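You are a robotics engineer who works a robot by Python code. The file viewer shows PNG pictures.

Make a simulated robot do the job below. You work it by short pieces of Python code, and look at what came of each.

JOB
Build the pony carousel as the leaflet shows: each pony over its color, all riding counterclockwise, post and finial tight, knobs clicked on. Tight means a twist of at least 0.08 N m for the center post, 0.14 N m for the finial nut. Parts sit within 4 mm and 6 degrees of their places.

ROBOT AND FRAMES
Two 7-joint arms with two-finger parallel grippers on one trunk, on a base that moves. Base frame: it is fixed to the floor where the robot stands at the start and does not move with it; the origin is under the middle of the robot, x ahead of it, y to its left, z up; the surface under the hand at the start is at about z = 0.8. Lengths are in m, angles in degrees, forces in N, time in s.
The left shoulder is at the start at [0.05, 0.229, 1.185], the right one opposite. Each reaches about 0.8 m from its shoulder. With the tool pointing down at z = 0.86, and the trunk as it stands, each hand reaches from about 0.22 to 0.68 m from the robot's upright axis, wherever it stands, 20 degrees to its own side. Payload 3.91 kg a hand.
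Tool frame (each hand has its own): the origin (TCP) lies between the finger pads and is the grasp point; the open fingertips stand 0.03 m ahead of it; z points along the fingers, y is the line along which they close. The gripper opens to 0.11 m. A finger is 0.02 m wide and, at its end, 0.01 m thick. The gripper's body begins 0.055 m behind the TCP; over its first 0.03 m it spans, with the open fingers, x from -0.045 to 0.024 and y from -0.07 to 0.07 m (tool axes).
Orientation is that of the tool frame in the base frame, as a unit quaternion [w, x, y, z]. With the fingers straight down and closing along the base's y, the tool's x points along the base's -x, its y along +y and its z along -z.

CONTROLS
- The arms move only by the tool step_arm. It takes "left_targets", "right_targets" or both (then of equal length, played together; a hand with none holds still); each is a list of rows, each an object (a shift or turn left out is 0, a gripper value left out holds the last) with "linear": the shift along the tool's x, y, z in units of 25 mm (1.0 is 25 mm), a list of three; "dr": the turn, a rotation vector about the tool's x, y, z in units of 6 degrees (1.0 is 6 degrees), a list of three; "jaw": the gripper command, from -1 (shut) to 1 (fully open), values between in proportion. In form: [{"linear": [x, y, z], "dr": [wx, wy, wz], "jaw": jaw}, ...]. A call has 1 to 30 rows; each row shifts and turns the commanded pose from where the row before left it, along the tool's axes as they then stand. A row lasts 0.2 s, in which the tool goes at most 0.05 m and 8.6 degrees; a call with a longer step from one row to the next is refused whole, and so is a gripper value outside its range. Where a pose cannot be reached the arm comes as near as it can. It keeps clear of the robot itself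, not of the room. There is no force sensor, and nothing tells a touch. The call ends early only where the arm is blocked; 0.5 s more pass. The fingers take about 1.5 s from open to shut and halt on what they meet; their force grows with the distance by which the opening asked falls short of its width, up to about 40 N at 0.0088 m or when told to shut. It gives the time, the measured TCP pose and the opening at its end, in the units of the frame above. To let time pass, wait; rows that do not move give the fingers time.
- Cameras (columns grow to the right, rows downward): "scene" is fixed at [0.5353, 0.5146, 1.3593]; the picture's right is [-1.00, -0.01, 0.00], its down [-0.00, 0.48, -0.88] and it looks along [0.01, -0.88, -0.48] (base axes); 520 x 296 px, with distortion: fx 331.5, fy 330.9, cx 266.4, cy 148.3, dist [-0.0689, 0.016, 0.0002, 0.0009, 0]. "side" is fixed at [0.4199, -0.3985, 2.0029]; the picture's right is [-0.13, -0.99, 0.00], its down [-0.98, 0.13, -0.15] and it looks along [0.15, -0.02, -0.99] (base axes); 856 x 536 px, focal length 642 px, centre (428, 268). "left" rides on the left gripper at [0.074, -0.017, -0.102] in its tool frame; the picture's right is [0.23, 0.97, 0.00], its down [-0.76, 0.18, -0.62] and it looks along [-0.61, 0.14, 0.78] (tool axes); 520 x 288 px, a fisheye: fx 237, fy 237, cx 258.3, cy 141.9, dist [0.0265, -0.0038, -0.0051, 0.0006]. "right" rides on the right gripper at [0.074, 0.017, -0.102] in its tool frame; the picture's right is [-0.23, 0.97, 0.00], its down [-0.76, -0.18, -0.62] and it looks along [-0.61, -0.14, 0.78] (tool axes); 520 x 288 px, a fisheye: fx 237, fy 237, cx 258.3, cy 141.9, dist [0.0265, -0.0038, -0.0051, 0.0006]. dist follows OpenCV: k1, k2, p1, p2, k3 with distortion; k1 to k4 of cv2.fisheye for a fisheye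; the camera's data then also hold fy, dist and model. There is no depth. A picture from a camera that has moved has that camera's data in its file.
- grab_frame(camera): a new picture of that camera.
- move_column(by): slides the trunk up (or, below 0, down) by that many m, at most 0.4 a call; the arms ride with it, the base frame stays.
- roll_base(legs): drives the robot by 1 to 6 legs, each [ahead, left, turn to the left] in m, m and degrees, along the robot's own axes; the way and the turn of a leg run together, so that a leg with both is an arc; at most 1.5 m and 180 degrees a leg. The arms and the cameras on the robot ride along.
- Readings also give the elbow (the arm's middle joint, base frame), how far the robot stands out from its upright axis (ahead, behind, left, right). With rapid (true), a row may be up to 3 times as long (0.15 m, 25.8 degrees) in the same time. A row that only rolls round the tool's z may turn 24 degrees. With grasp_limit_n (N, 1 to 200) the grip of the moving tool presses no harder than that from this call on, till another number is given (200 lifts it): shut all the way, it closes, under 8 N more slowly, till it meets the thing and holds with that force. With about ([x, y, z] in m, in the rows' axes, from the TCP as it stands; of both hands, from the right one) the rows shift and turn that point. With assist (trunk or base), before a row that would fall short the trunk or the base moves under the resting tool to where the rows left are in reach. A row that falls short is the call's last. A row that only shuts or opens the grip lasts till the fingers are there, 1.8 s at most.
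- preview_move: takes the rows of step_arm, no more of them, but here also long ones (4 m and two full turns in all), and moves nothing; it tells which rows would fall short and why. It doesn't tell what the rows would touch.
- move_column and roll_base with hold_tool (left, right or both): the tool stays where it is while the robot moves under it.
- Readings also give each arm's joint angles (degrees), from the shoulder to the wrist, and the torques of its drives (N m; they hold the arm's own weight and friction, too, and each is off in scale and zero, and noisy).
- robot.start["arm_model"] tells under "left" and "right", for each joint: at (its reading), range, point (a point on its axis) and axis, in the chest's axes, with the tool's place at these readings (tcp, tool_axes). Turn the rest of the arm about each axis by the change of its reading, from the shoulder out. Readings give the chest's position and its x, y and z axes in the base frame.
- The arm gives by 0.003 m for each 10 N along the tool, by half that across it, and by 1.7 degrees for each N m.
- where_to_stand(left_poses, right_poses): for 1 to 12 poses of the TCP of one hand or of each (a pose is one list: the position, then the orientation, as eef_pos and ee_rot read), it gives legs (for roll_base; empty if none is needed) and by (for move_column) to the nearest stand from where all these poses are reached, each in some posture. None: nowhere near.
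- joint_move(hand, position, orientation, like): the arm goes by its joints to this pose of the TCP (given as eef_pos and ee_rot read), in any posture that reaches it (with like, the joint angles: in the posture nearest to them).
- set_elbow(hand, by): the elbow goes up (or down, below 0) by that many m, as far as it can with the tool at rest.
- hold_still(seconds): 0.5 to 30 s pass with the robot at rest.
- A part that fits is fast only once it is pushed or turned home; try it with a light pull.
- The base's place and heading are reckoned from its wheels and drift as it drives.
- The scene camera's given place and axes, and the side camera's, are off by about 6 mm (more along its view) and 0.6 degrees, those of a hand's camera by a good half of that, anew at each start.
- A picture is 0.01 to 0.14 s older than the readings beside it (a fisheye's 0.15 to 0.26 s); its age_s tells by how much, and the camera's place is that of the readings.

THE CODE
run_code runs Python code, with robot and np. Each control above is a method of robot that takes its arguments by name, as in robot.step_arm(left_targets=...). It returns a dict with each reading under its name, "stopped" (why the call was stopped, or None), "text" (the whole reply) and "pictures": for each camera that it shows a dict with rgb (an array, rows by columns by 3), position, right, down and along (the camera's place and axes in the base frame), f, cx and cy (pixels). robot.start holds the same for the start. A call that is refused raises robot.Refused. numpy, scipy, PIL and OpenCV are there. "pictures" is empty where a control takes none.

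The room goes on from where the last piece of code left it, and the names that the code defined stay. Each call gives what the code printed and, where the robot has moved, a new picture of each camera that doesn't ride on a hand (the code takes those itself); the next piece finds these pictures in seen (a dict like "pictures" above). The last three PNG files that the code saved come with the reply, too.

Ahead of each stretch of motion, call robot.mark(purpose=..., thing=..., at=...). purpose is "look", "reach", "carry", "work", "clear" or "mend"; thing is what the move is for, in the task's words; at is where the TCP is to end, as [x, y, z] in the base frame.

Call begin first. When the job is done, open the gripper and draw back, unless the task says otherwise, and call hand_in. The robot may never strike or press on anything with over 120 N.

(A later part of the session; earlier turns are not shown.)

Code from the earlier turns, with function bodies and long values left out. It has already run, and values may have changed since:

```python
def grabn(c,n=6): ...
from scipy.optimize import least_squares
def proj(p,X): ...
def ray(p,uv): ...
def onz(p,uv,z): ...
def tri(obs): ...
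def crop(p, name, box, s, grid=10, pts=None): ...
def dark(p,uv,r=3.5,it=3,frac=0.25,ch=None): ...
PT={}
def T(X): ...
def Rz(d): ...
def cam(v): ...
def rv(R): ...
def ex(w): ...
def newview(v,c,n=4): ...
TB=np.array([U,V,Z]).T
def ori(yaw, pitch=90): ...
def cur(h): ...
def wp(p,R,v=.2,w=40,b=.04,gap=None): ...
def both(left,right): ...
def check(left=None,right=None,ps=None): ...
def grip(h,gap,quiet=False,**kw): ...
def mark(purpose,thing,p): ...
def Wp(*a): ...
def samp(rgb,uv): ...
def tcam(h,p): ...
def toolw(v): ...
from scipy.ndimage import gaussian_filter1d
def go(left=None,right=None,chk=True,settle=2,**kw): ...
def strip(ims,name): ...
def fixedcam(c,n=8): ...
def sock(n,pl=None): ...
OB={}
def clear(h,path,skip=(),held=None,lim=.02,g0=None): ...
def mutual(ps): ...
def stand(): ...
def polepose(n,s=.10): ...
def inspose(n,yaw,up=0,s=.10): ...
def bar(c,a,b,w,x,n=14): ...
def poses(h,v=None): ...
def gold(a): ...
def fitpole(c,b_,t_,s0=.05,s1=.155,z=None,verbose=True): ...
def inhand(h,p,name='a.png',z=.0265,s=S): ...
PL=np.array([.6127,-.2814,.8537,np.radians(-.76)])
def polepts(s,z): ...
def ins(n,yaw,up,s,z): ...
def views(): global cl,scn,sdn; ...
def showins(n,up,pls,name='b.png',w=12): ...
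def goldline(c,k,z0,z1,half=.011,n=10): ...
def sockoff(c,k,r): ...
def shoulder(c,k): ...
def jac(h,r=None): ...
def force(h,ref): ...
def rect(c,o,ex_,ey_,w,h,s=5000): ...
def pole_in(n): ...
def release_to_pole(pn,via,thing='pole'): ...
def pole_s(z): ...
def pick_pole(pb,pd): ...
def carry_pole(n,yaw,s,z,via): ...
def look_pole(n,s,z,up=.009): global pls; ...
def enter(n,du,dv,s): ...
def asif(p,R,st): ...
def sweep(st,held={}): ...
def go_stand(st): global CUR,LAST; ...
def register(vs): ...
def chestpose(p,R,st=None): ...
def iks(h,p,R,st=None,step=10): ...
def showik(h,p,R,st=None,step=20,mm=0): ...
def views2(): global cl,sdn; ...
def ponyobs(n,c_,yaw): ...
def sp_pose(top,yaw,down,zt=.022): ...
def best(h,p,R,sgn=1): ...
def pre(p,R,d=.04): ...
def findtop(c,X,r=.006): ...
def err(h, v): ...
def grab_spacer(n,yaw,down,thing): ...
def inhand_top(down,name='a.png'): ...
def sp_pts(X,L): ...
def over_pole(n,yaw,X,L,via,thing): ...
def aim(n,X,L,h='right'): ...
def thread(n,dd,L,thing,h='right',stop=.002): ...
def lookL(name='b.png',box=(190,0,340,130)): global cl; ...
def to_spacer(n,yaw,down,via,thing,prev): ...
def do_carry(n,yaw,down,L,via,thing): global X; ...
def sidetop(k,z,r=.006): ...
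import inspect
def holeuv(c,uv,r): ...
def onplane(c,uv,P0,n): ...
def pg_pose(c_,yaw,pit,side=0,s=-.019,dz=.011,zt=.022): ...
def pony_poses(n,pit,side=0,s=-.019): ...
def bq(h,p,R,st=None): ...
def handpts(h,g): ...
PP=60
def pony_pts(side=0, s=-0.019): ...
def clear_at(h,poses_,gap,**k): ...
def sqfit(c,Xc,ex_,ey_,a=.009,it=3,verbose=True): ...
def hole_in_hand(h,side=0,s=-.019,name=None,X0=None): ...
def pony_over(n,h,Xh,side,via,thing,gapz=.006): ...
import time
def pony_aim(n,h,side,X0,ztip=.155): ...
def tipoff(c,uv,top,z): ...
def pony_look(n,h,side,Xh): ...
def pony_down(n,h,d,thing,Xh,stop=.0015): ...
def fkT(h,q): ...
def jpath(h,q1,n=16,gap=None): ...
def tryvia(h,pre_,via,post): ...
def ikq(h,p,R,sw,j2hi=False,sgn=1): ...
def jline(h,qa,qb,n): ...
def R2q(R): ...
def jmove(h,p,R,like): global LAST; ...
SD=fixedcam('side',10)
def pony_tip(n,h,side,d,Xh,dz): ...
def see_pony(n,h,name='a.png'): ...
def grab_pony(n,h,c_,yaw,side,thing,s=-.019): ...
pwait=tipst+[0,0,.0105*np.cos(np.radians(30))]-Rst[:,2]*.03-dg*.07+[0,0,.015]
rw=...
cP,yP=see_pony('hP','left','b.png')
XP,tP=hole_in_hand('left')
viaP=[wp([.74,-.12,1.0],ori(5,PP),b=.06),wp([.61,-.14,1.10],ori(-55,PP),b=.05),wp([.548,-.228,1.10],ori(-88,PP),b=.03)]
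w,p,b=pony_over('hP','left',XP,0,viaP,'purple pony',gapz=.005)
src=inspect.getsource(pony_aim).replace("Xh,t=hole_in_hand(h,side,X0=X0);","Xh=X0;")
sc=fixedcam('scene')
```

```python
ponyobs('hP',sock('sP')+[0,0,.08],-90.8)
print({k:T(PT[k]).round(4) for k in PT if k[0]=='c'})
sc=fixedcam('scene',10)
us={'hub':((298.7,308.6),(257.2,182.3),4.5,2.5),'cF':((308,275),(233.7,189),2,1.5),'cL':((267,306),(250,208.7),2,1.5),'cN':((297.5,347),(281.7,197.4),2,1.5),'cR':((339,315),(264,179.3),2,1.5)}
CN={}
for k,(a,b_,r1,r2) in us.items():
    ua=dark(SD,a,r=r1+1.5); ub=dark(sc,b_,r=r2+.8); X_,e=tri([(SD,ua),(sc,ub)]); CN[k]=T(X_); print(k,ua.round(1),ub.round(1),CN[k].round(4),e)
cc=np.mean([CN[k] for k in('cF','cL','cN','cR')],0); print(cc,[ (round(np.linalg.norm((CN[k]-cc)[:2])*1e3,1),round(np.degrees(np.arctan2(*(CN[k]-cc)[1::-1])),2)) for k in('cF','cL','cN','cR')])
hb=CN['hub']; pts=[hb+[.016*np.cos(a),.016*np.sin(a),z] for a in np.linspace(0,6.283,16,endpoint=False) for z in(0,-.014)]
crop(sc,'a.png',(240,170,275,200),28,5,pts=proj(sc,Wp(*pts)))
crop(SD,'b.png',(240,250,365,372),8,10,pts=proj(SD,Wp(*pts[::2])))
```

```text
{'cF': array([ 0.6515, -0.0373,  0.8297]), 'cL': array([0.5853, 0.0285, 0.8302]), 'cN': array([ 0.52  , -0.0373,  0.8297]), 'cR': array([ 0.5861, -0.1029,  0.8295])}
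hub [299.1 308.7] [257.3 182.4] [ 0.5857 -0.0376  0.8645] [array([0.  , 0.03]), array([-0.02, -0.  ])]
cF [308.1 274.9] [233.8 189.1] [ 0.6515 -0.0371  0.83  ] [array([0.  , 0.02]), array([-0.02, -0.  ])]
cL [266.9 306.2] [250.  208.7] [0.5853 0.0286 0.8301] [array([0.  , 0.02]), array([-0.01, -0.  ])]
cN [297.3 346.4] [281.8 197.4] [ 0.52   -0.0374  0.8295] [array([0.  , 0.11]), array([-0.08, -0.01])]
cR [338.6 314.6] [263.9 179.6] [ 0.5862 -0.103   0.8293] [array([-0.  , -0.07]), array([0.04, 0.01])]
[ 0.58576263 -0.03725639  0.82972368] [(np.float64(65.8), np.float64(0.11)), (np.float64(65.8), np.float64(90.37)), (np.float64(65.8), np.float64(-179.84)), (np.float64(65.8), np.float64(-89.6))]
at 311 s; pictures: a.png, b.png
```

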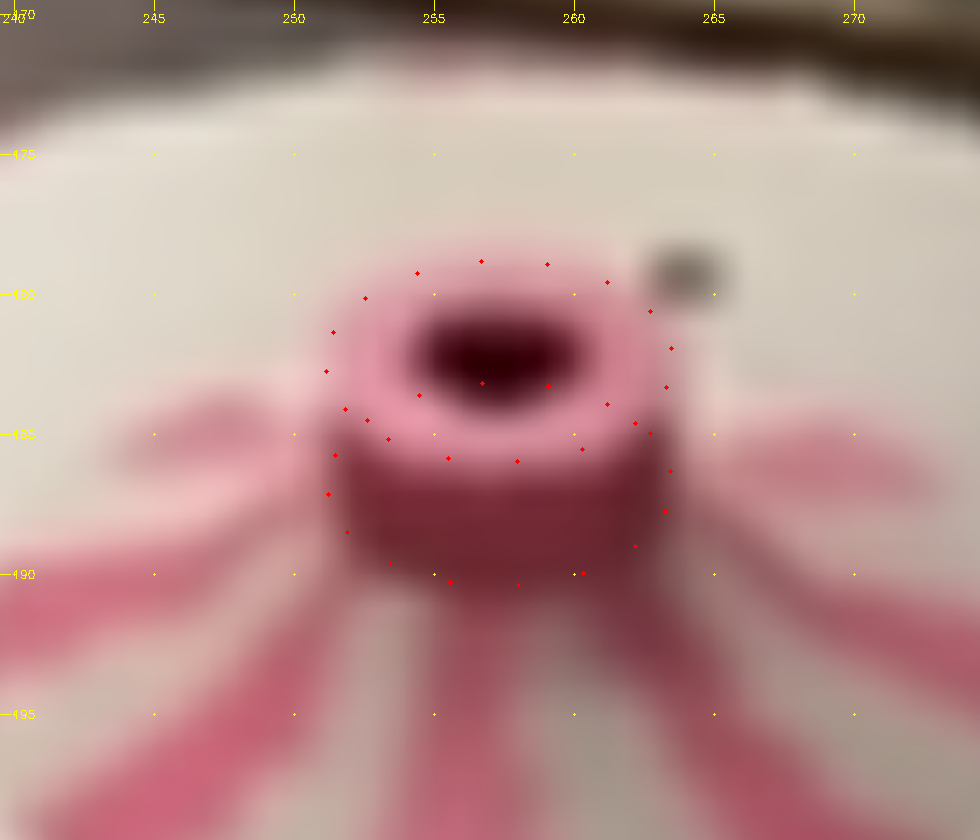

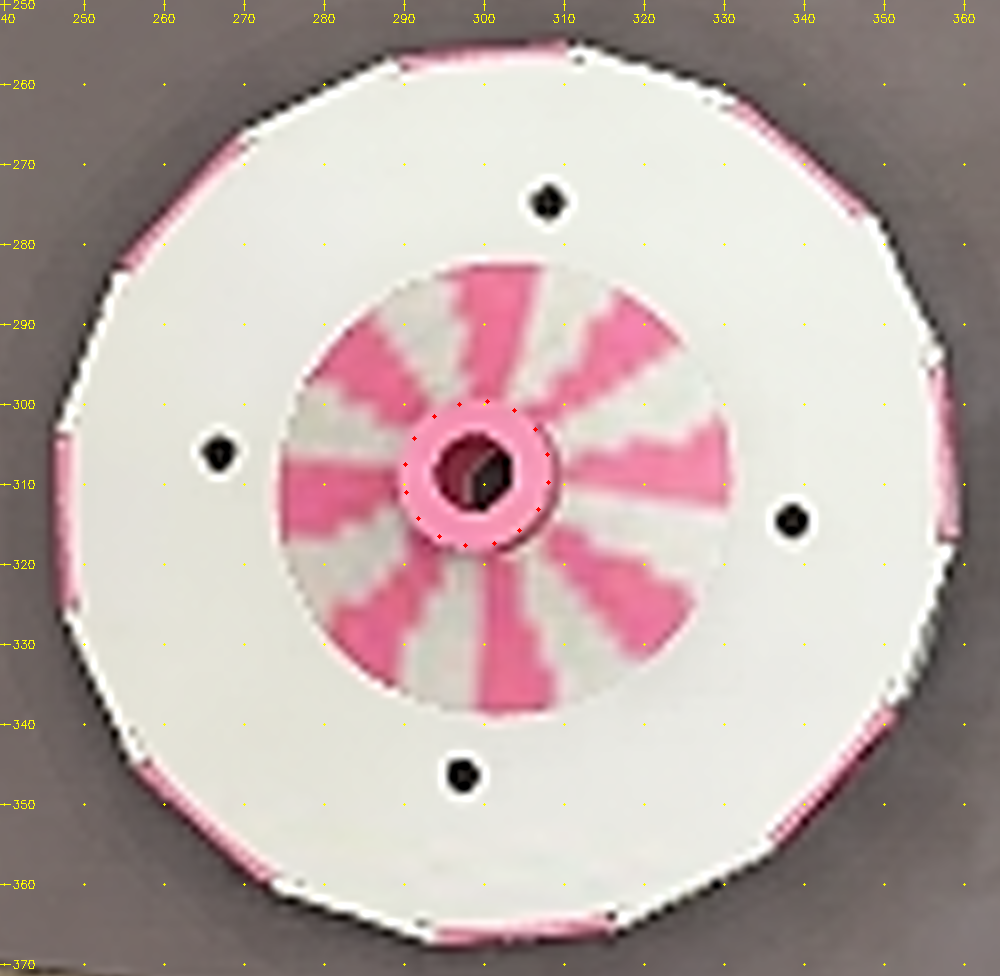

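```python
HUB=np.array([.5857,-.0374,.8645]); OB['hub']=(HUB[0],HUB[1],.016,.8,.8645); OB['cone']=(HUB[0],HUB[1],.03,.8,.843); OB['canopy']=(HUB[0],HUB[1],.103,.8,.83)
Rc=ori(-135,60); pc=HUB-[0,0,.004]-Rc[:,2]*.024
p0,R0_=cur('left')
lw=[wp(pre(p0,R0_,.085),R0_,v=.12,b=.025,gap=.032),wp([.565,-.13,1.03],ori(-102,60),b=.04),wp([.612,-.025,.96],ori(-130,60),b=.03,gap=.05),wp(pre(pc,Rc,.04),Rc)]
ps=both(lw,None); clear('left',ps['left']); assert check(ps=ps)
Rp_=ori(-136,60); pend=PL[:3]+[0,0,.176-.004]-Rp_[:,2]*.024
tryvia('left',ps['left'][::-1][::2][::-1]+[(pc,Rc,0),(pc+[0,0,.1],Rc,0)],[wp(pc+[0,-.04,.25],Rc)],[(pend+[0,0,.085],Rp_),(pend,Rp_)])
mark('clear','purple pony',lw[0]['p']); grip('left',.032,quiet=True); mark('reach','canopy',pc); go(left=lw,chk=False)
newview('Cp','left',5); c=cam('Cp'); top=findtop(c,HUB,.0083); poses('left','Cp')
crop(c,'a.png',(100,0,440,230),3.5,20,pts=proj(c,Wp(*CN.values())))
sd=fixedcam('side',10); crop(sd,'b.png',(380,245,500,370),8,10); SD2=sd
```

```text
left clearances: {'finger-sleeve': (20, 0), 'finger-polesP': (12, 0), 'finger-spP': (14, 0), 'finger-hY0': (18, 0), 'finger-hP2': (10, 0), 'finger-hP3': (4, 0), 'finger-hP4': (4, 1), 'body-polesY': (5, 0)}
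13 rows: every row is in reach
12 every row is in reach
left at [ 0.6104 -0.0152  0.9157] err mm [ 2.1 -0.5 -0.2] deg [-0.05 -0.03 -0.14] gap 0.0503 
   q [91.1, 72.0, -111.6, 111.7, -65.6, 66.2, -87.6] tq [8.27, 0.29, 6.02, 0.72, 0.39, -0.09, 0.07] elbow [0.51 0.29 1.18]
t 314.4 chest z 1.1865 stopped None
top [ 0.5854 -0.0357  0.8645] moved [-0.3  1.7  0. ] r mm 8.68
left {'read': [2.1, -0.5, -0.2], 'fk': [2.0, 0.2, -0.1], 'cam': [0.9, 0.1, -0.8]} [ 0.6083 -0.0148  0.9159]
at 314 s; pictures: scene, side, a.png, b.png
```

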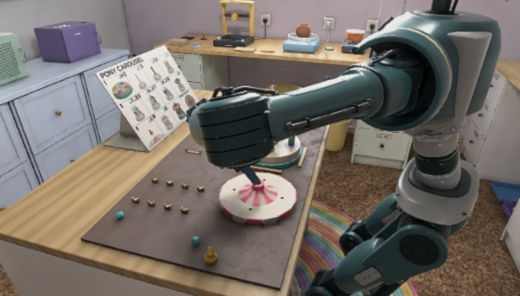

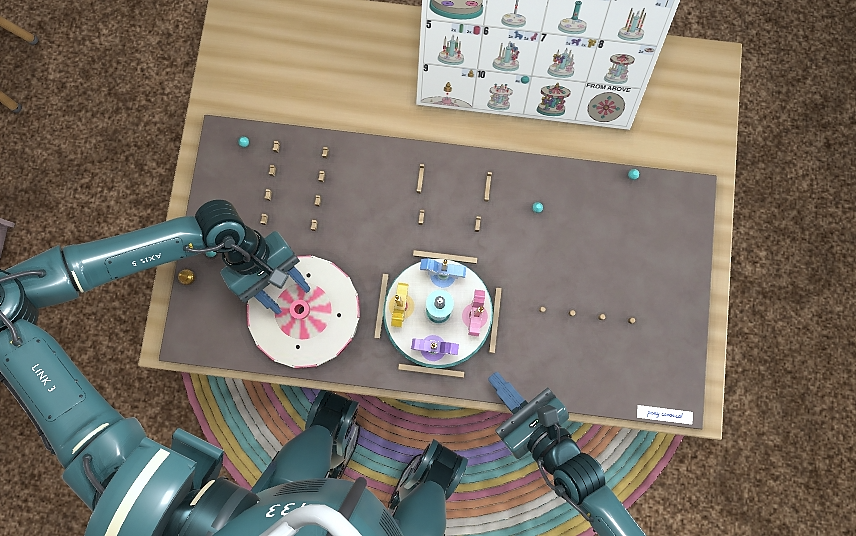

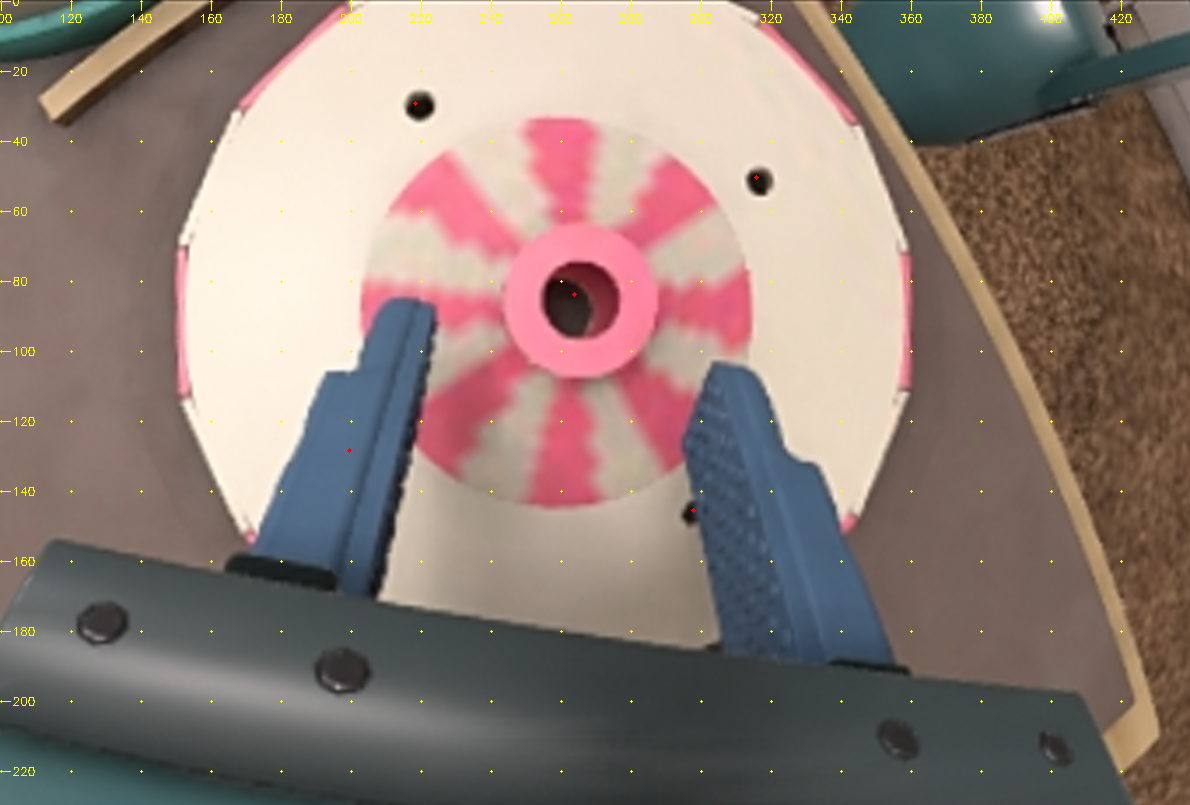

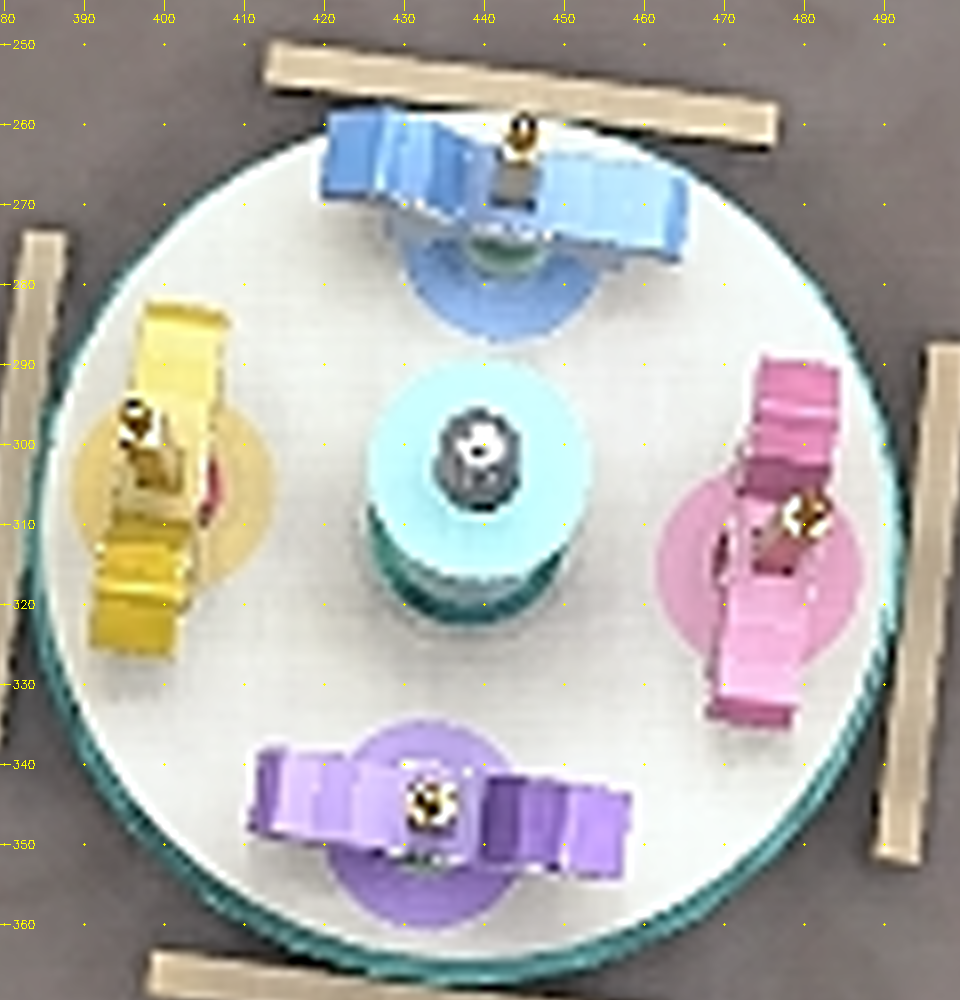

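```python
pc=top-[0,0,.004]-Rc[:,2]*.024; e=np.clip((T(toolw('Cp')[0])-cur('left')[0])*.6,-.001,.001); e[2]=0
mark('reach','canopy',pc); go(left=[wp(pc-e,Rc,v=.07)],chk=False,settle=0,quiet=True); grip('left',0,grasp_limit_n=32)
time.sleep(.3); newview('Cg','left',5); c=cam('Cg'); poses('left','Cg')
def circ(c,X0,r,ex_,ey_,sgn=1,arcs=None,w=(.002,.001),ch=None):
    """edge fit of a circle lying in the plane through X0; sgn=1: brighter outside"""
    x=np.array([0,0,r]); A=np.linspace(0,2*np.pi,48,endpoint=False) if arcs is None else arcs
    for ww in w:
        E=[]
        for a in A:
            n=np.cos(a)*ex_+np.sin(a)*ey_; ts=x[2]+np.linspace(-ww,ww,61); C=X0+x[0]*ex_+x[1]*ey_; S=samp(c['rgb'],proj(c,C+n*ts[:,None]))
            d=np.gradient(gaussian_filter1d(S,3,axis=0,mode='nearest'),axis=0); d=np.linalg.norm(d,axis=1) if sgn==0 else sgn*d.mean(1); j=d.argmax()
            m=np.clip(d-.5*d[j],0,None)*(np.abs(ts-ts[j])<.001)
            if m.sum()>0: t=(m*ts).sum()/m.sum(); E.append([x[0]+t*np.cos(a),x[1]+t*np.sin(a)])
        E=np.array(E); s=least_squares(lambda x:(np.hypot(*(E-x[:2]).T)-x[2])/.0001,x,x_scale=.001,loss='cauchy'); x=s.x
    return X0+x[0]*ex_+x[1]*ey_,x[2],s.cost
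def canopy_in_hand(guess=None,name='a.png'):
    """pose of the canopy (origin: hub top, axes as it lay) in the tool frame"""
    c=tcam('left',grabn('left',5)); o,Q=guess; obs=[]
    X_,r,k=circ(c,o,.0085,Q[:,0],Q[:,1]); obs.append(([0,0,0],proj(c,X_)[0])); rs=[r]
    for d in([-.0658,0,-.0348],[0,-.0658,-.0348]):
        X0=o+Q@d; uv=dark(c,proj(c,X0)[0],r=6) if DARK else proj(c,X0)[0]; r_=ray(c,uv)[0]; X0=c['position']+r_*((X0-c['position'])@Q[:,2])/(r_@Q[:,2])
        X_,r,k=circ(c,X0,.0036,Q[:,0],Q[:,1],w=(.0012,.001)); obs.append((d,proj(c,X_)[0])); rs.append(r)
    def f(x): return np.r_[np.concatenate([(proj(c,o+x[:3]+Q@ex(x[3:])@np.array(d,float))[0]-uv)/.1 for d,uv in obs]),x[:3]/.002,x[3:]/[.01,.01,.05]]
    s=least_squares(f,np.zeros(6),x_scale=.001); o2,Q2=o+s.x[:3],Q@ex(s.x[3:])
    print('shift',(Q.T@s.x[:3]*1e3).round(2),'turn',np.degrees(s.x[3:]).round(2),'r',(np.array(rs)*1e3).round(2),'cost',round(s.cost,2),[u.round(2) for d,u in obs])
    crop(c,name,(150,0,400,190),4.5,20,pts=proj(c,[o2+Q2@np.array(d,float) for d in([0,0,0],[-.0658,0,-.0348],[0,-.0658,-.0348],[.0658,0,-.0348],[0,.0658,-.0348])]+[o2+Q2@[.016*np.cos(a),.016*np.sin(a),0] for a in np.linspace(0,6.283,12,endpoint=False)]))
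    return o2,Q2
DARK=True; Rc_=cur('left')[1]
G0=(Rc_.T@np.array([0,0,.004])+[0,0,.024],Rc_.T@Rz(.26)); G1=canopy_in_hand(G0); print(G0[0],G1[0])
```

```text
left at [ 0.5949 -0.0273  0.8808] err mm [ 2.  -0.2 -0.5] deg [-0.07 -0.04 -0.24] gap 0.032 
   q [86.5, 69.6, -113.1, 112.5, -68.9, 60.0, -86.3] tq [7.75, 0.3, 6.04, 0.33, 0.36, -0.27, 0.03] elbow [0.53 0.28 1.17]
t 316.9 chest z 1.1865 stopped None
left {'read': [2.0, -0.2, -0.5], 'fk': [1.7, 0.3, 0.8], 'cam': [1.7, -0.3, 0.3]} [ 0.5929 -0.0271  0.8813]
shift [-0.14 -0.39  0.39] turn [-0.06 -0.12  0.15] r [8.65 3.88 3.94] cost 0.07 [array([262.56, 111.23]), array([323.76,  64.69]), array([207.92,  39.61])]
[ 2.00000000e-03 -9.83804414e-21  2.05358984e-02] [ 0.00251622 -0.00018189  0.02038624]
at 317 s; pictures: scene, side, a.png
```

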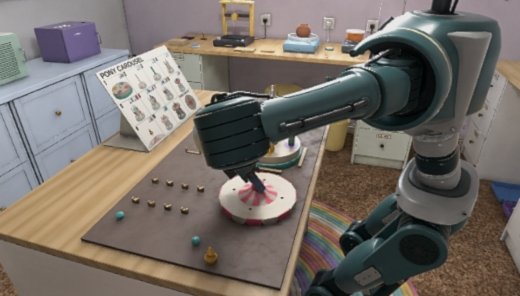

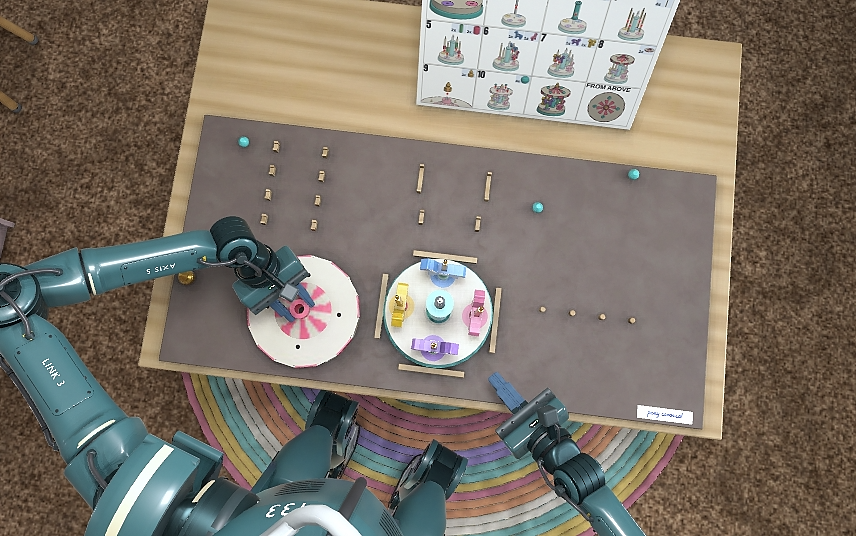

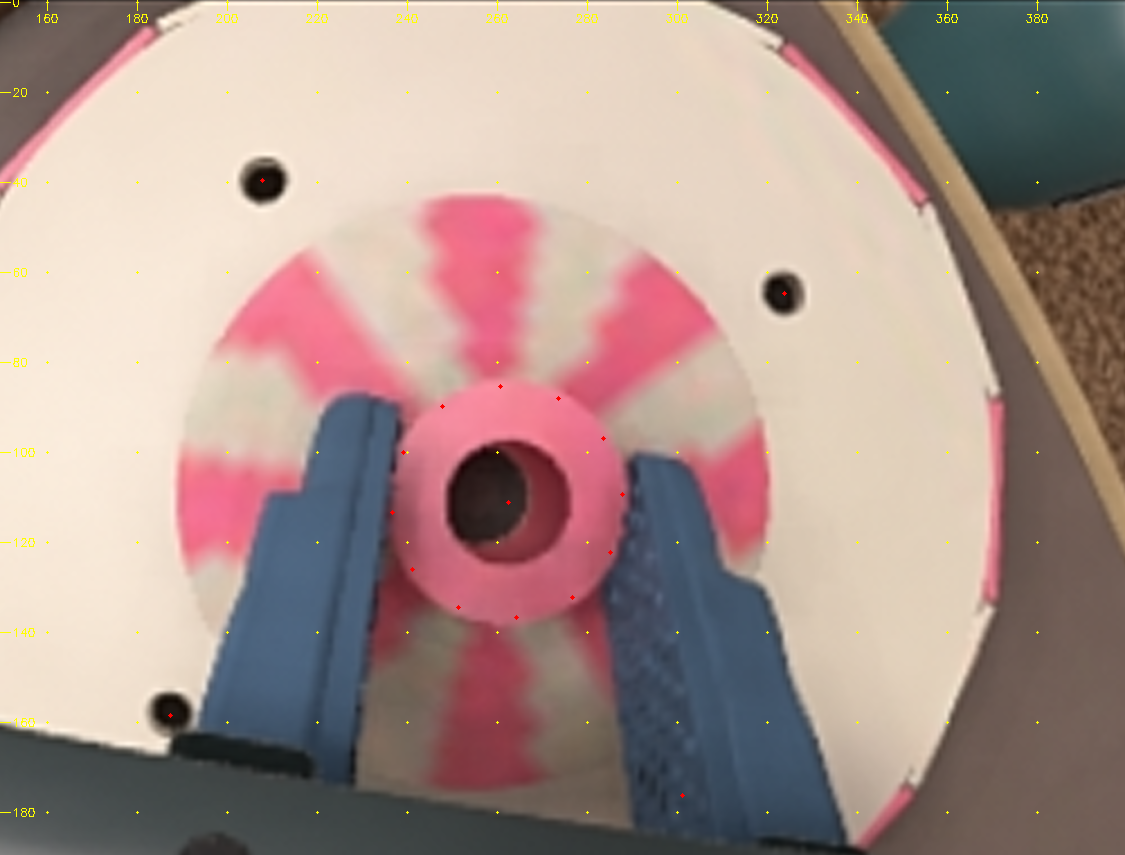

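```python
for k in('hub','cone','canopy'): OB.pop(k)
def canopy_pts(G):
    o,Q=G; A=np.linspace(0,6.283,64,endpoint=False)
    X_=[[r*np.cos(a),r*np.sin(a),z] for a in A for r,z in((.103,-.057),(.103,-.035),(.085,-.04),(.066,-.04),(.045,-.04),(.025,-.04))]
    return np.array(X_)@Q.T+o
Rcan=Rz(np.degrees(PL[3]))@G1[1].T
def can_tcp(zu,R=None,G=None): R=Rcan if R is None else R; G=G1 if G is None else G; return PL[:3]+[0,0,zu+.040]-R@G[0]
p0,R0_=cur('left'); ph=can_tcp(.184)
lw=[wp(p0+[0,0,.06],R0_,v=.1,b=.025),wp([p0[0]+.005,p0[1]-.03,1.15],R0_,b=.07),wp([ph[0],ph[1],1.15],Rcan,b=.025),wp(ph+[0,0,.025],Rcan,v=.08,b=.01),wp(ph,Rcan,v=.04)]
ps=both(lw,None); b=clear('left',ps['left'],held=canopy_pts(G1),lim=.03); mutual(ps); assert check(ps=ps)
assert all(d>.008 for k,(d,i) in b.items() if i>0)
mark('carry','canopy',can_tcp(.136)); go(left=lw,chk=False)
def can_look(G):
    newview('Cq','left',6); c=cam('Cq'); poses('left','Cq'); P_,R=toolw('Cq'); o=T(P_+R@G[0]); Q=TB.T@R@G[1]
    print('hub top',o.round(4),'minus post',((o-PL[:3])[:2]*1e3).round(1),'underside',round(o[2]-.04-PL[2],4),'turn',np.degrees(rv(Q@Rz(np.degrees(PL[3])).T)).round(2))
    ims=[]
    for d,zt,r in(([0,0,0],.194,.00865),([0,-.0658,-.0348],.155,.0039),([-.0658,0,-.0348],.155,.0039),([.0658,0,-.0348],.155,.0039)):
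        X_=o+Q@d; u=proj(c,TB@X_)[0].round().astype(int); n=16 if r>.005 else 10; ring=[X_+Q@[r*np.cos(a),r*np.sin(a),0] for a in np.linspace(0,6.283,8,endpoint=False)]
        Y=np.r_[X_[:2],PL[2]+zt]; print('aligned tip px',proj(c,TB@Y)[0].round(2))
        ims.append(crop(c,None,(u[0]-n,u[1]-n,u[0]+n,u[1]+n),640/(2*n),5,pts=proj(c,Wp(*(ring+[Y])))))
    strip(ims[:2],'a.png'); strip(ims[2:],'b.png'); return o,Q,c
DARK=False; G2=canopy_in_hand(G1,'c.png'); o,Q,c=can_look(G1)
```

```text
left clearances: {'held-mat': (2, 0), 'held-post': (17, 19), 'finger-post': (16, 20), 'held-polesB': (29, 20), 'held-polesP': (29, 20), 'held-polesK': (29, 20), 'held-polesY': (29, 20)}
hands apart 204 at row 20
21 rows: every row is in reach
left at [ 0.624  -0.2709  1.0926] err mm [ 2.4  1.8 -1.5] deg [-0.16  0.01 -0.2 ] gap 0.0291 
   q [105.8, 28.6, -98.5, 90.4, -50.0, 73.4, -61.1] tq [13.32, -0.4, 7.58, -1.99, 0.62, -0.44, 0.0] elbow [0.62 0.09 1.26]
t 321.6 chest z 1.184 stopped None
shift [ 0.19 -0.72 -1.28] turn [ 0.42  1.36 -0.4 ] r [7.52 3.53 3.8 ] cost 3.53 [array([261.35, 110.4 ]), array([324.49,  64.22]), array([209.04,  38.94])]
left {'read': [2.4, 1.8, -1.5], 'fk': [0.5, 1.8, -0.3], 'cam': [1.4, 1.2, -1.5]} [ 0.6215 -0.2727  1.0941]
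hub top [ 0.6148 -0.2798  1.0763] minus post [2.1 1.6] underside 0.1826 turn [-0.16  0.02 -0.19]
aligned tip px [257.46 110.04]
aligned tip px [211.35  49.22]
aligned tip px [310.62  69.93]
aligned tip px [193.64 150.47]
at 322 s; pictures: scene, side, c.png, a.png, b.png
```

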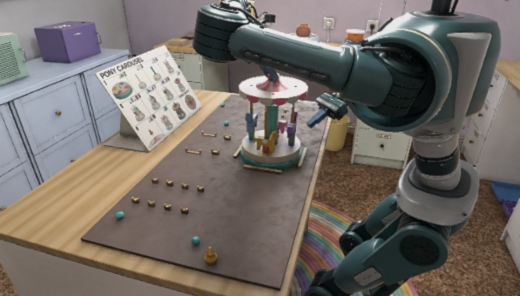

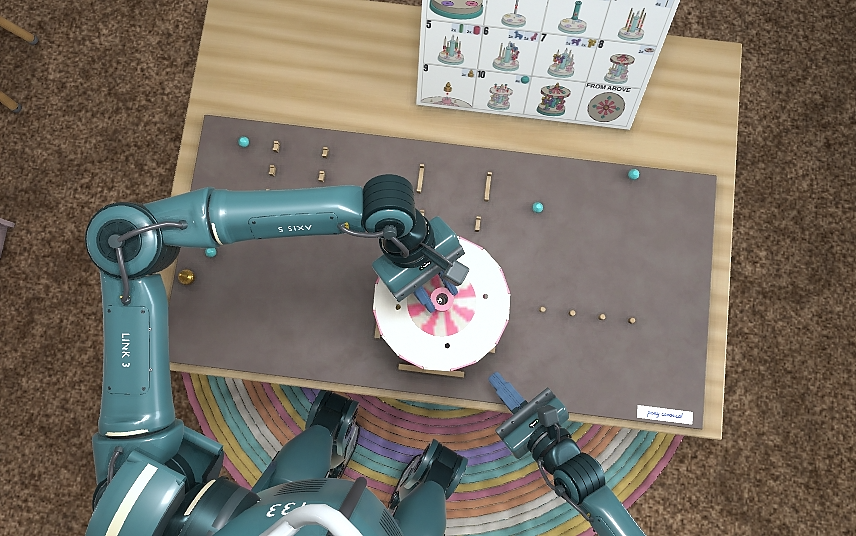

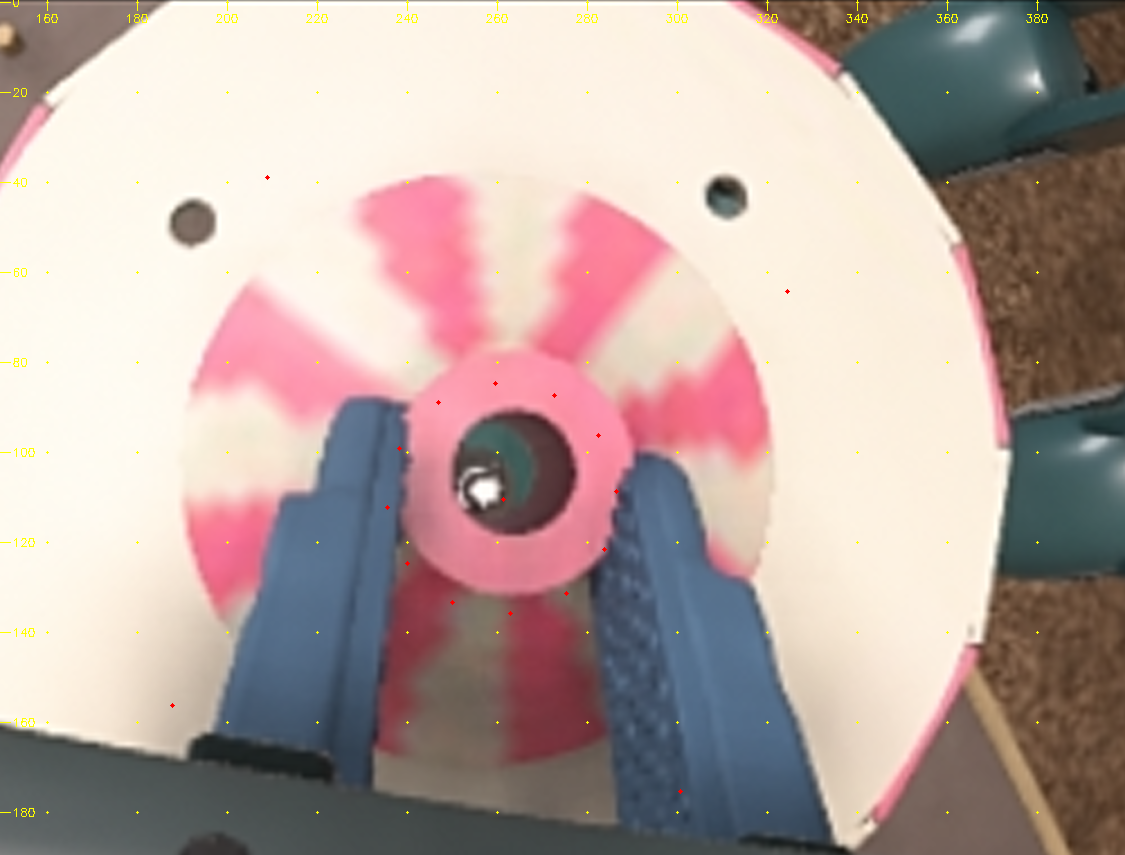

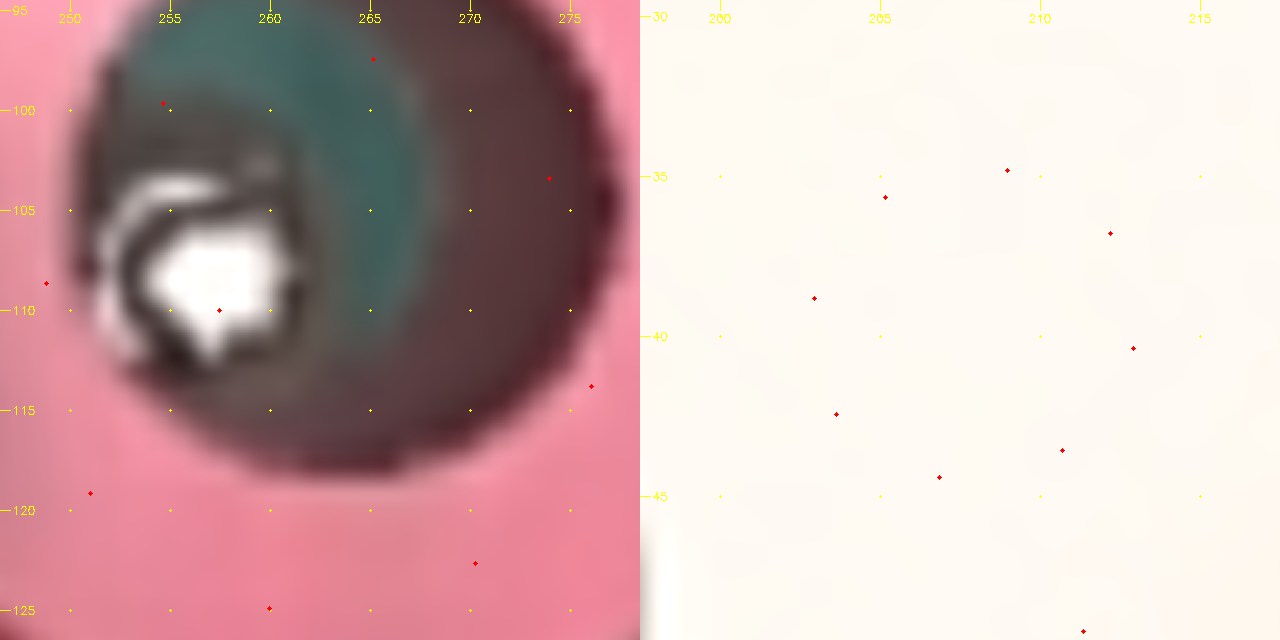

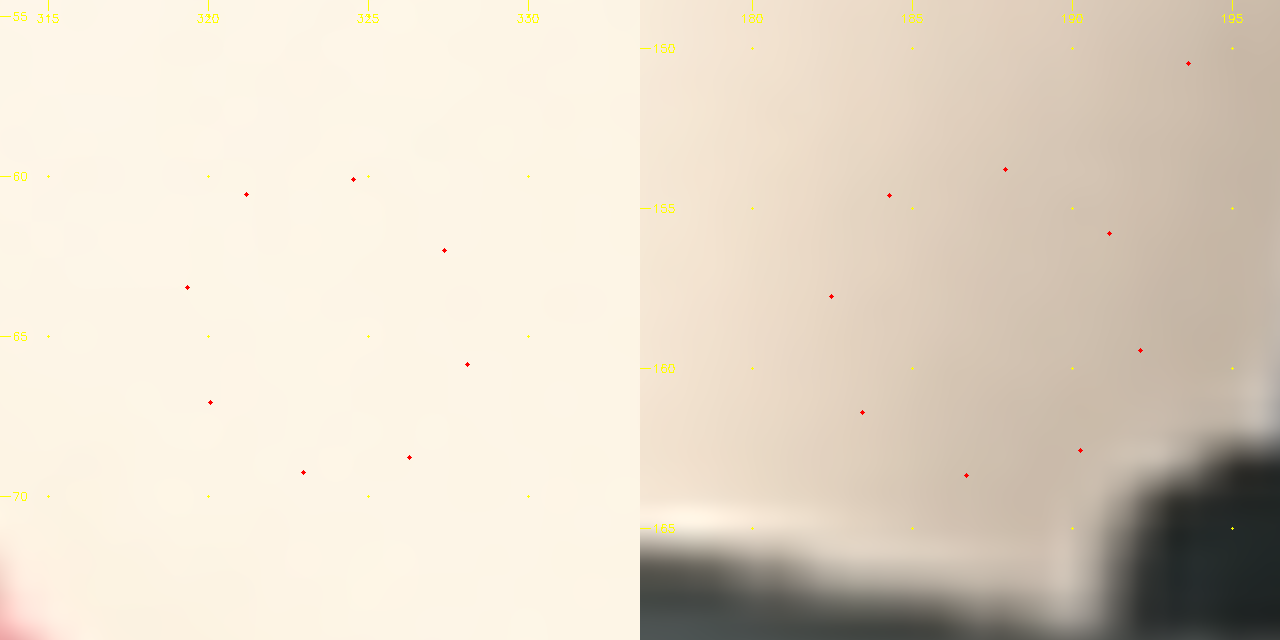

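```python
def canopy_in_hand(guess,name='a.png',uvs=None):
    c=tcam('left',grabn('left',4)); o,Q=guess; obs=[]; rs=[]
    for i,(d,r0) in enumerate((([0,0,0],.00865),([-.0658,0,-.0348],.0039),([0,-.0658,-.0348],.0039))):
        X0=o+Q@np.array(d,float)
        if uvs: r_=ray(c,uvs[i])[0]; X0=c['position']+r_*((X0-c['position'])@Q[:,2])/(r_@Q[:,2])
        X_,r,k=circ(c,X0,r0,Q[:,0],Q[:,1],w=(.0012,.001)); obs.append((d,proj(c,X_)[0])); rs.append(r)
    # the rim of the striped cone gives the tilt
    def f(x): return np.r_[np.concatenate([(proj(c,o+x[:3]+Q@ex(x[3:])@np.array(d,float))[0]-uv)/.1 for d,uv in obs]),x[:3]/.005,x[3:]/[.05,.05,.3]]
    s=least_squares(f,np.zeros(6),x_scale=.001); o2,Q2=o+s.x[:3],Q@ex(s.x[3:]); sd=np.sqrt(np.diag(np.linalg.inv(s.jac.T@s.jac)))
    print('shift',(Q.T@s.x[:3]*1e3).round(2),'turn',np.degrees(s.x[3:]).round(2),'sd',(sd[:3]*1e3).round(2),np.degrees(sd[3:]).round(2),'r',(np.array(rs)*1e3).round(2),'cost',round(s.cost,2),[u.round(2).tolist() for d,u in obs])
    if name: crop(c,name,(150,0,400,190),4.5,20,pts=proj(c,[o2+Q2@np.array(d,float) for d in([0,0,0],[-.0658,0,-.0348],[0,-.0658,-.0348],[.0658,0,-.0348],[0,.0658,-.0348])]+[o2+Q2@[r*np.cos(a),r*np.sin(a),z] for r,z in((.0165,0),(.0515,-.0348)) for a in np.linspace(0,6.283,24,endpoint=False)]))
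    return o2,Q2
G2=canopy_in_hand((G1[0],G1[1]@Rz(14)),'c.png',uvs=[(263.7,104.6),(311,43.2),(192.3,49)])
time.sleep(1.0); G3=canopy_in_hand(G2,None)
P_,R=toolw('Cq'); o=T(P_+R@G3[0]); Q=TB.T@R@G3[1]; print(o,(o-PL[:3]),np.degrees(rv(Q@Rz(np.degrees(PL[3])).T)))
sd=fixedcam('side',8); sc=fixedcam('scene',8)
HL=[[0,0,0],[-.0658,0,-.0348],[0,-.0658,-.0348],[0,.0658,-.0348],[.0658,0,-.0348]]
crop(sd,'a.png',(370,230,515,375),7,10,pts=proj(sd,Wp(*[o+Q@np.array(d,float) for d in HL])))
crop(sc,'b.png',(232,62,315,130),12,10,pts=proj(sc,Wp(*([o+Q@np.array(d,float) for d in HL]+[o+Q@[.102*np.cos(a),.102*np.sin(a),-.0348] for a in np.linspace(0,6.283,32,endpoint=False)]))))
```

```text
shift [-3.7  -2.02 -0.9 ] turn [-0.36  0.17  0.87] sd [0.17 0.07 0.27] [0.15 0.13 0.06] r [8.6  3.92 3.97] cost 0.38 [[263.9, 104.58], [311.01, 43.39], [192.41, 49.03]]
shift [0.01 0.01 0.  ] turn [-0.01  0.   -0.  ] sd [0.17 0.07 0.27] [0.15 0.13 0.06] r [8.66 3.94 3.98] cost 0.0 [[263.9, 104.6], [311.01, 43.4], [192.41, 49.03]]
[ 0.61163802 -0.28258753  1.07536215] [-0.00106198 -0.00118753  0.22166215] [-0.54247815  0.1759469  14.67434443]
at 322 s; pictures: c.png, a.png, b.png
```

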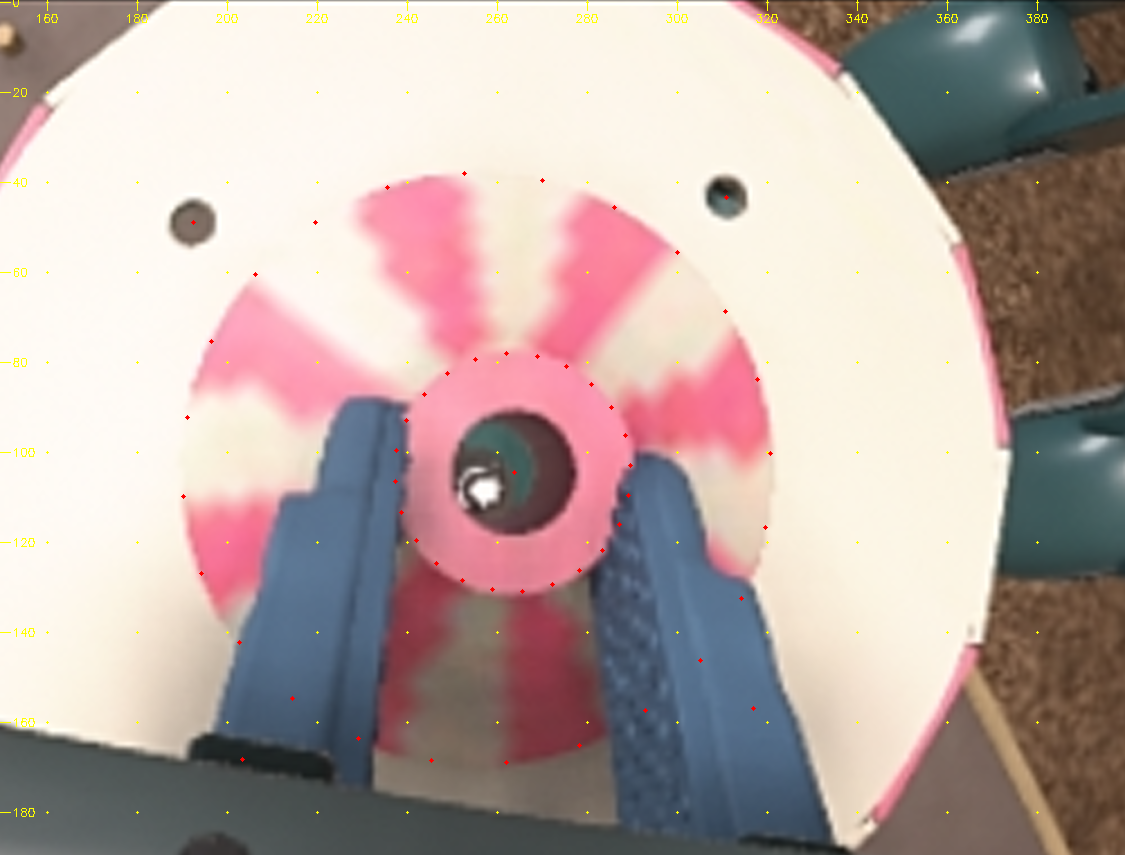

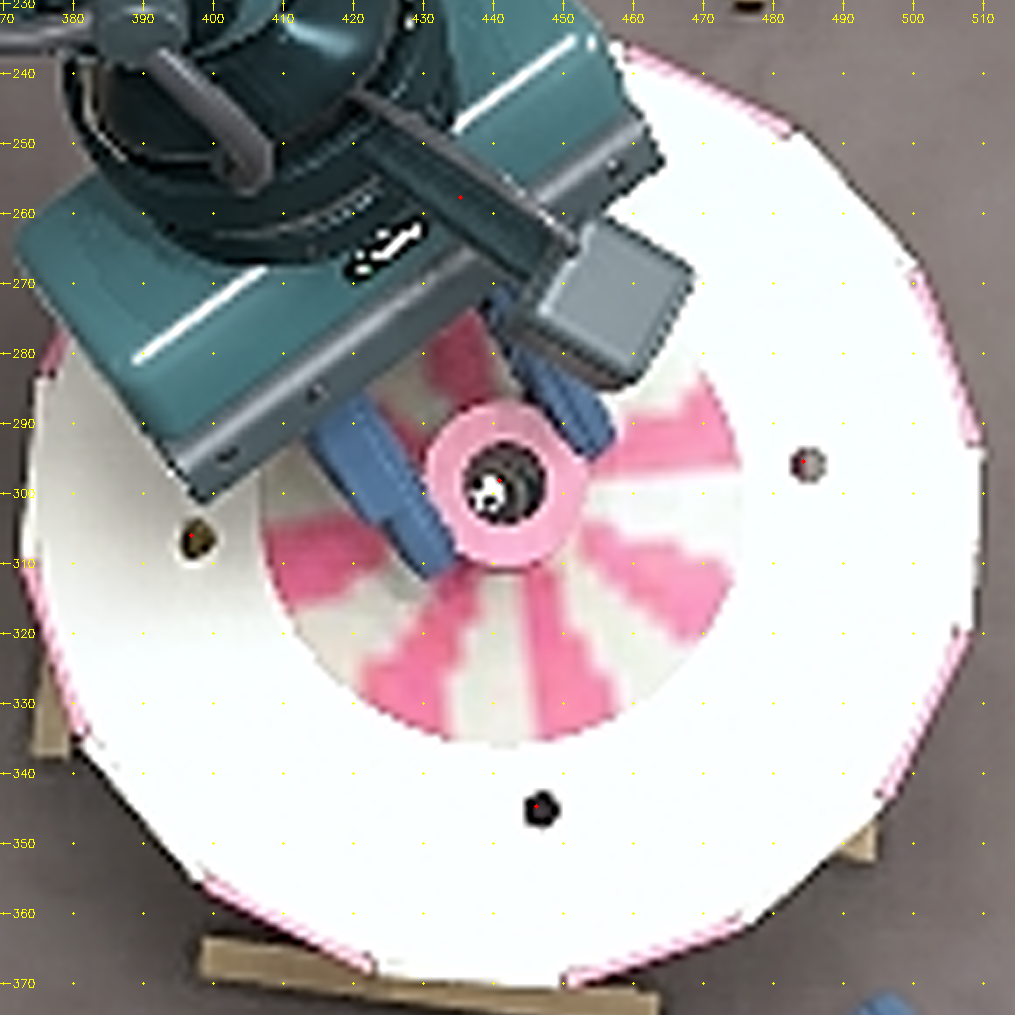

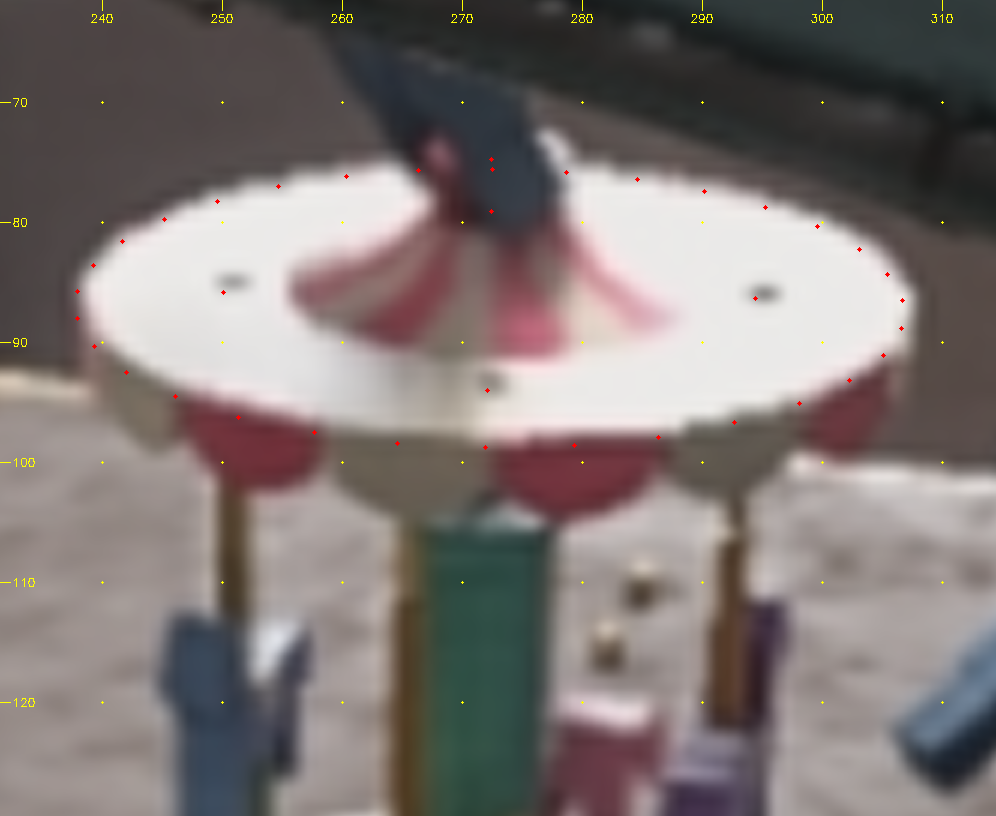

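```python
def stud_off(c,uv,o,Q):
    X_=T(onz(c,uv,PL[2]+.194)[0]); B=o+Q@[0,0,-.04]; print('stud minus bore bottom',((X_-B)[:2]*1e3).round(2)); return (X_-B)[:2]
d=stud_off(c,(257.2,108.4),o,Q)
p0,R0_=cur('left'); B0=p0+R0_@(G3[0]+G3[1]@[0,0,-.04])
Rn=ex(np.radians([.4,-.1,-14.67]))@R0_; pn=B0+np.r_[d,-.001]-Rn@(G3[0]+G3[1]@[0,0,-.04])
go(left=[wp(pn,Rn,v=.03,w=20)])
def can_look(G):
    newview('Cq','left',6); c=cam('Cq'); poses('left','Cq'); P_,R=toolw('Cq'); o=T(P_+R@G[0]); Q=TB.T@R@G[1]
    print('hub top',o.round(4),'minus post',((o-PL[:3])[:2]*1e3).round(1),'underside',round(o[2]-.04-PL[2],4),'turn',np.degrees(rv(Q@Rz(np.degrees(PL[3])).T)).round(2))
    ims=[]
    for d,zt,r in(([0,0,0],.194,.00865),([0,-.0658,-.0348],.155,.0039),([-.0658,0,-.0348],.155,.0039)):
        X_=o+Q@d; u=proj(c,TB@X_)[0].round().astype(int); n=16 if r>.005 else 10; ring=[X_+Q@[r*np.cos(a),r*np.sin(a),0] for a in np.linspace(0,6.283,8,endpoint=False)]
        Y=X_+Q[:,2]*(PL[2]+zt-X_[2]); print('aligned tip px',proj(c,TB@Y)[0].round(2))
        ims.append(crop(c,None,(u[0]-n,u[1]-n,u[0]+n,u[1]+n),480/(2*n),5,pts=proj(c,Wp(*(ring+[Y])))))
    strip(ims,'a.png')
    sd=fixedcam('side',8); ims=[]; E=[]
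    for n_,d in(('sK',[0,-.0658,-.0348]),('sP',[-.0658,0,-.0348]),('sY',[0,.0658,-.0348]),('post',[0,0,0])):
        X_=o+Q@d; u=proj(sd,TB@X_)[0].round().astype(int); S=np.r_[(sock(n_) if n_!='post' else PL)[:2],X_[2]]
        ims.append(crop(sd,None,(u[0]-7,u[1]-7,u[0]+7,u[1]+7),24,5,pts=proj(sd,Wp(S,np.r_[S[:2],PL[2]+(.155 if n_!='post' else .194)]))))
    strip(ims,'b.png'); return o,Q,c
G4=canopy_in_hand(G3,None); o,Q,c=can_look(G4)
```

```text
stud minus bore bottom [2.68 2.09]
6 rows: every row is in reach
left at [ 0.6283 -0.2728  1.0926] err mm [ 1.6  1.7 -0.6] deg [-0.25  0.06  0.04] gap 0.0291 
   q [103.3, 23.7, -96.2, 81.9, -48.9, 83.4, -76.1] tq [13.83, 0.64, 7.24, -1.33, 0.68, -0.37, 0.03] elbow [0.62 0.06 1.25]
t 323.5 chest z 1.184 stopped None
shift [-0.    0.03 -0.07] turn [-0.04  0.05  0.05] sd [0.17 0.07 0.27] [0.15 0.13 0.06] r [8.64 3.95 3.98] cost 0.0 [[263.93, 104.62], [310.99, 43.33], [192.41, 49.07]]
left {'read': [1.6, 1.7, -0.6], 'fk': [1.4, 0.9, 0.2], 'cam': [0.7, -0.6, -0.4]} [ 0.6267 -0.2744  1.0932]
hub top [ 0.6135 -0.2815  1.0752] minus post [ 0.8 -0.1] underside 0.1815 turn [-0.27  0.15  0.26]
aligned tip px [258.64 104.12]
aligned tip px [197.91  56.71]
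aligned tip px [299.71  51.08]
at 324 s; pictures: scene, side, a.png, b.png
```

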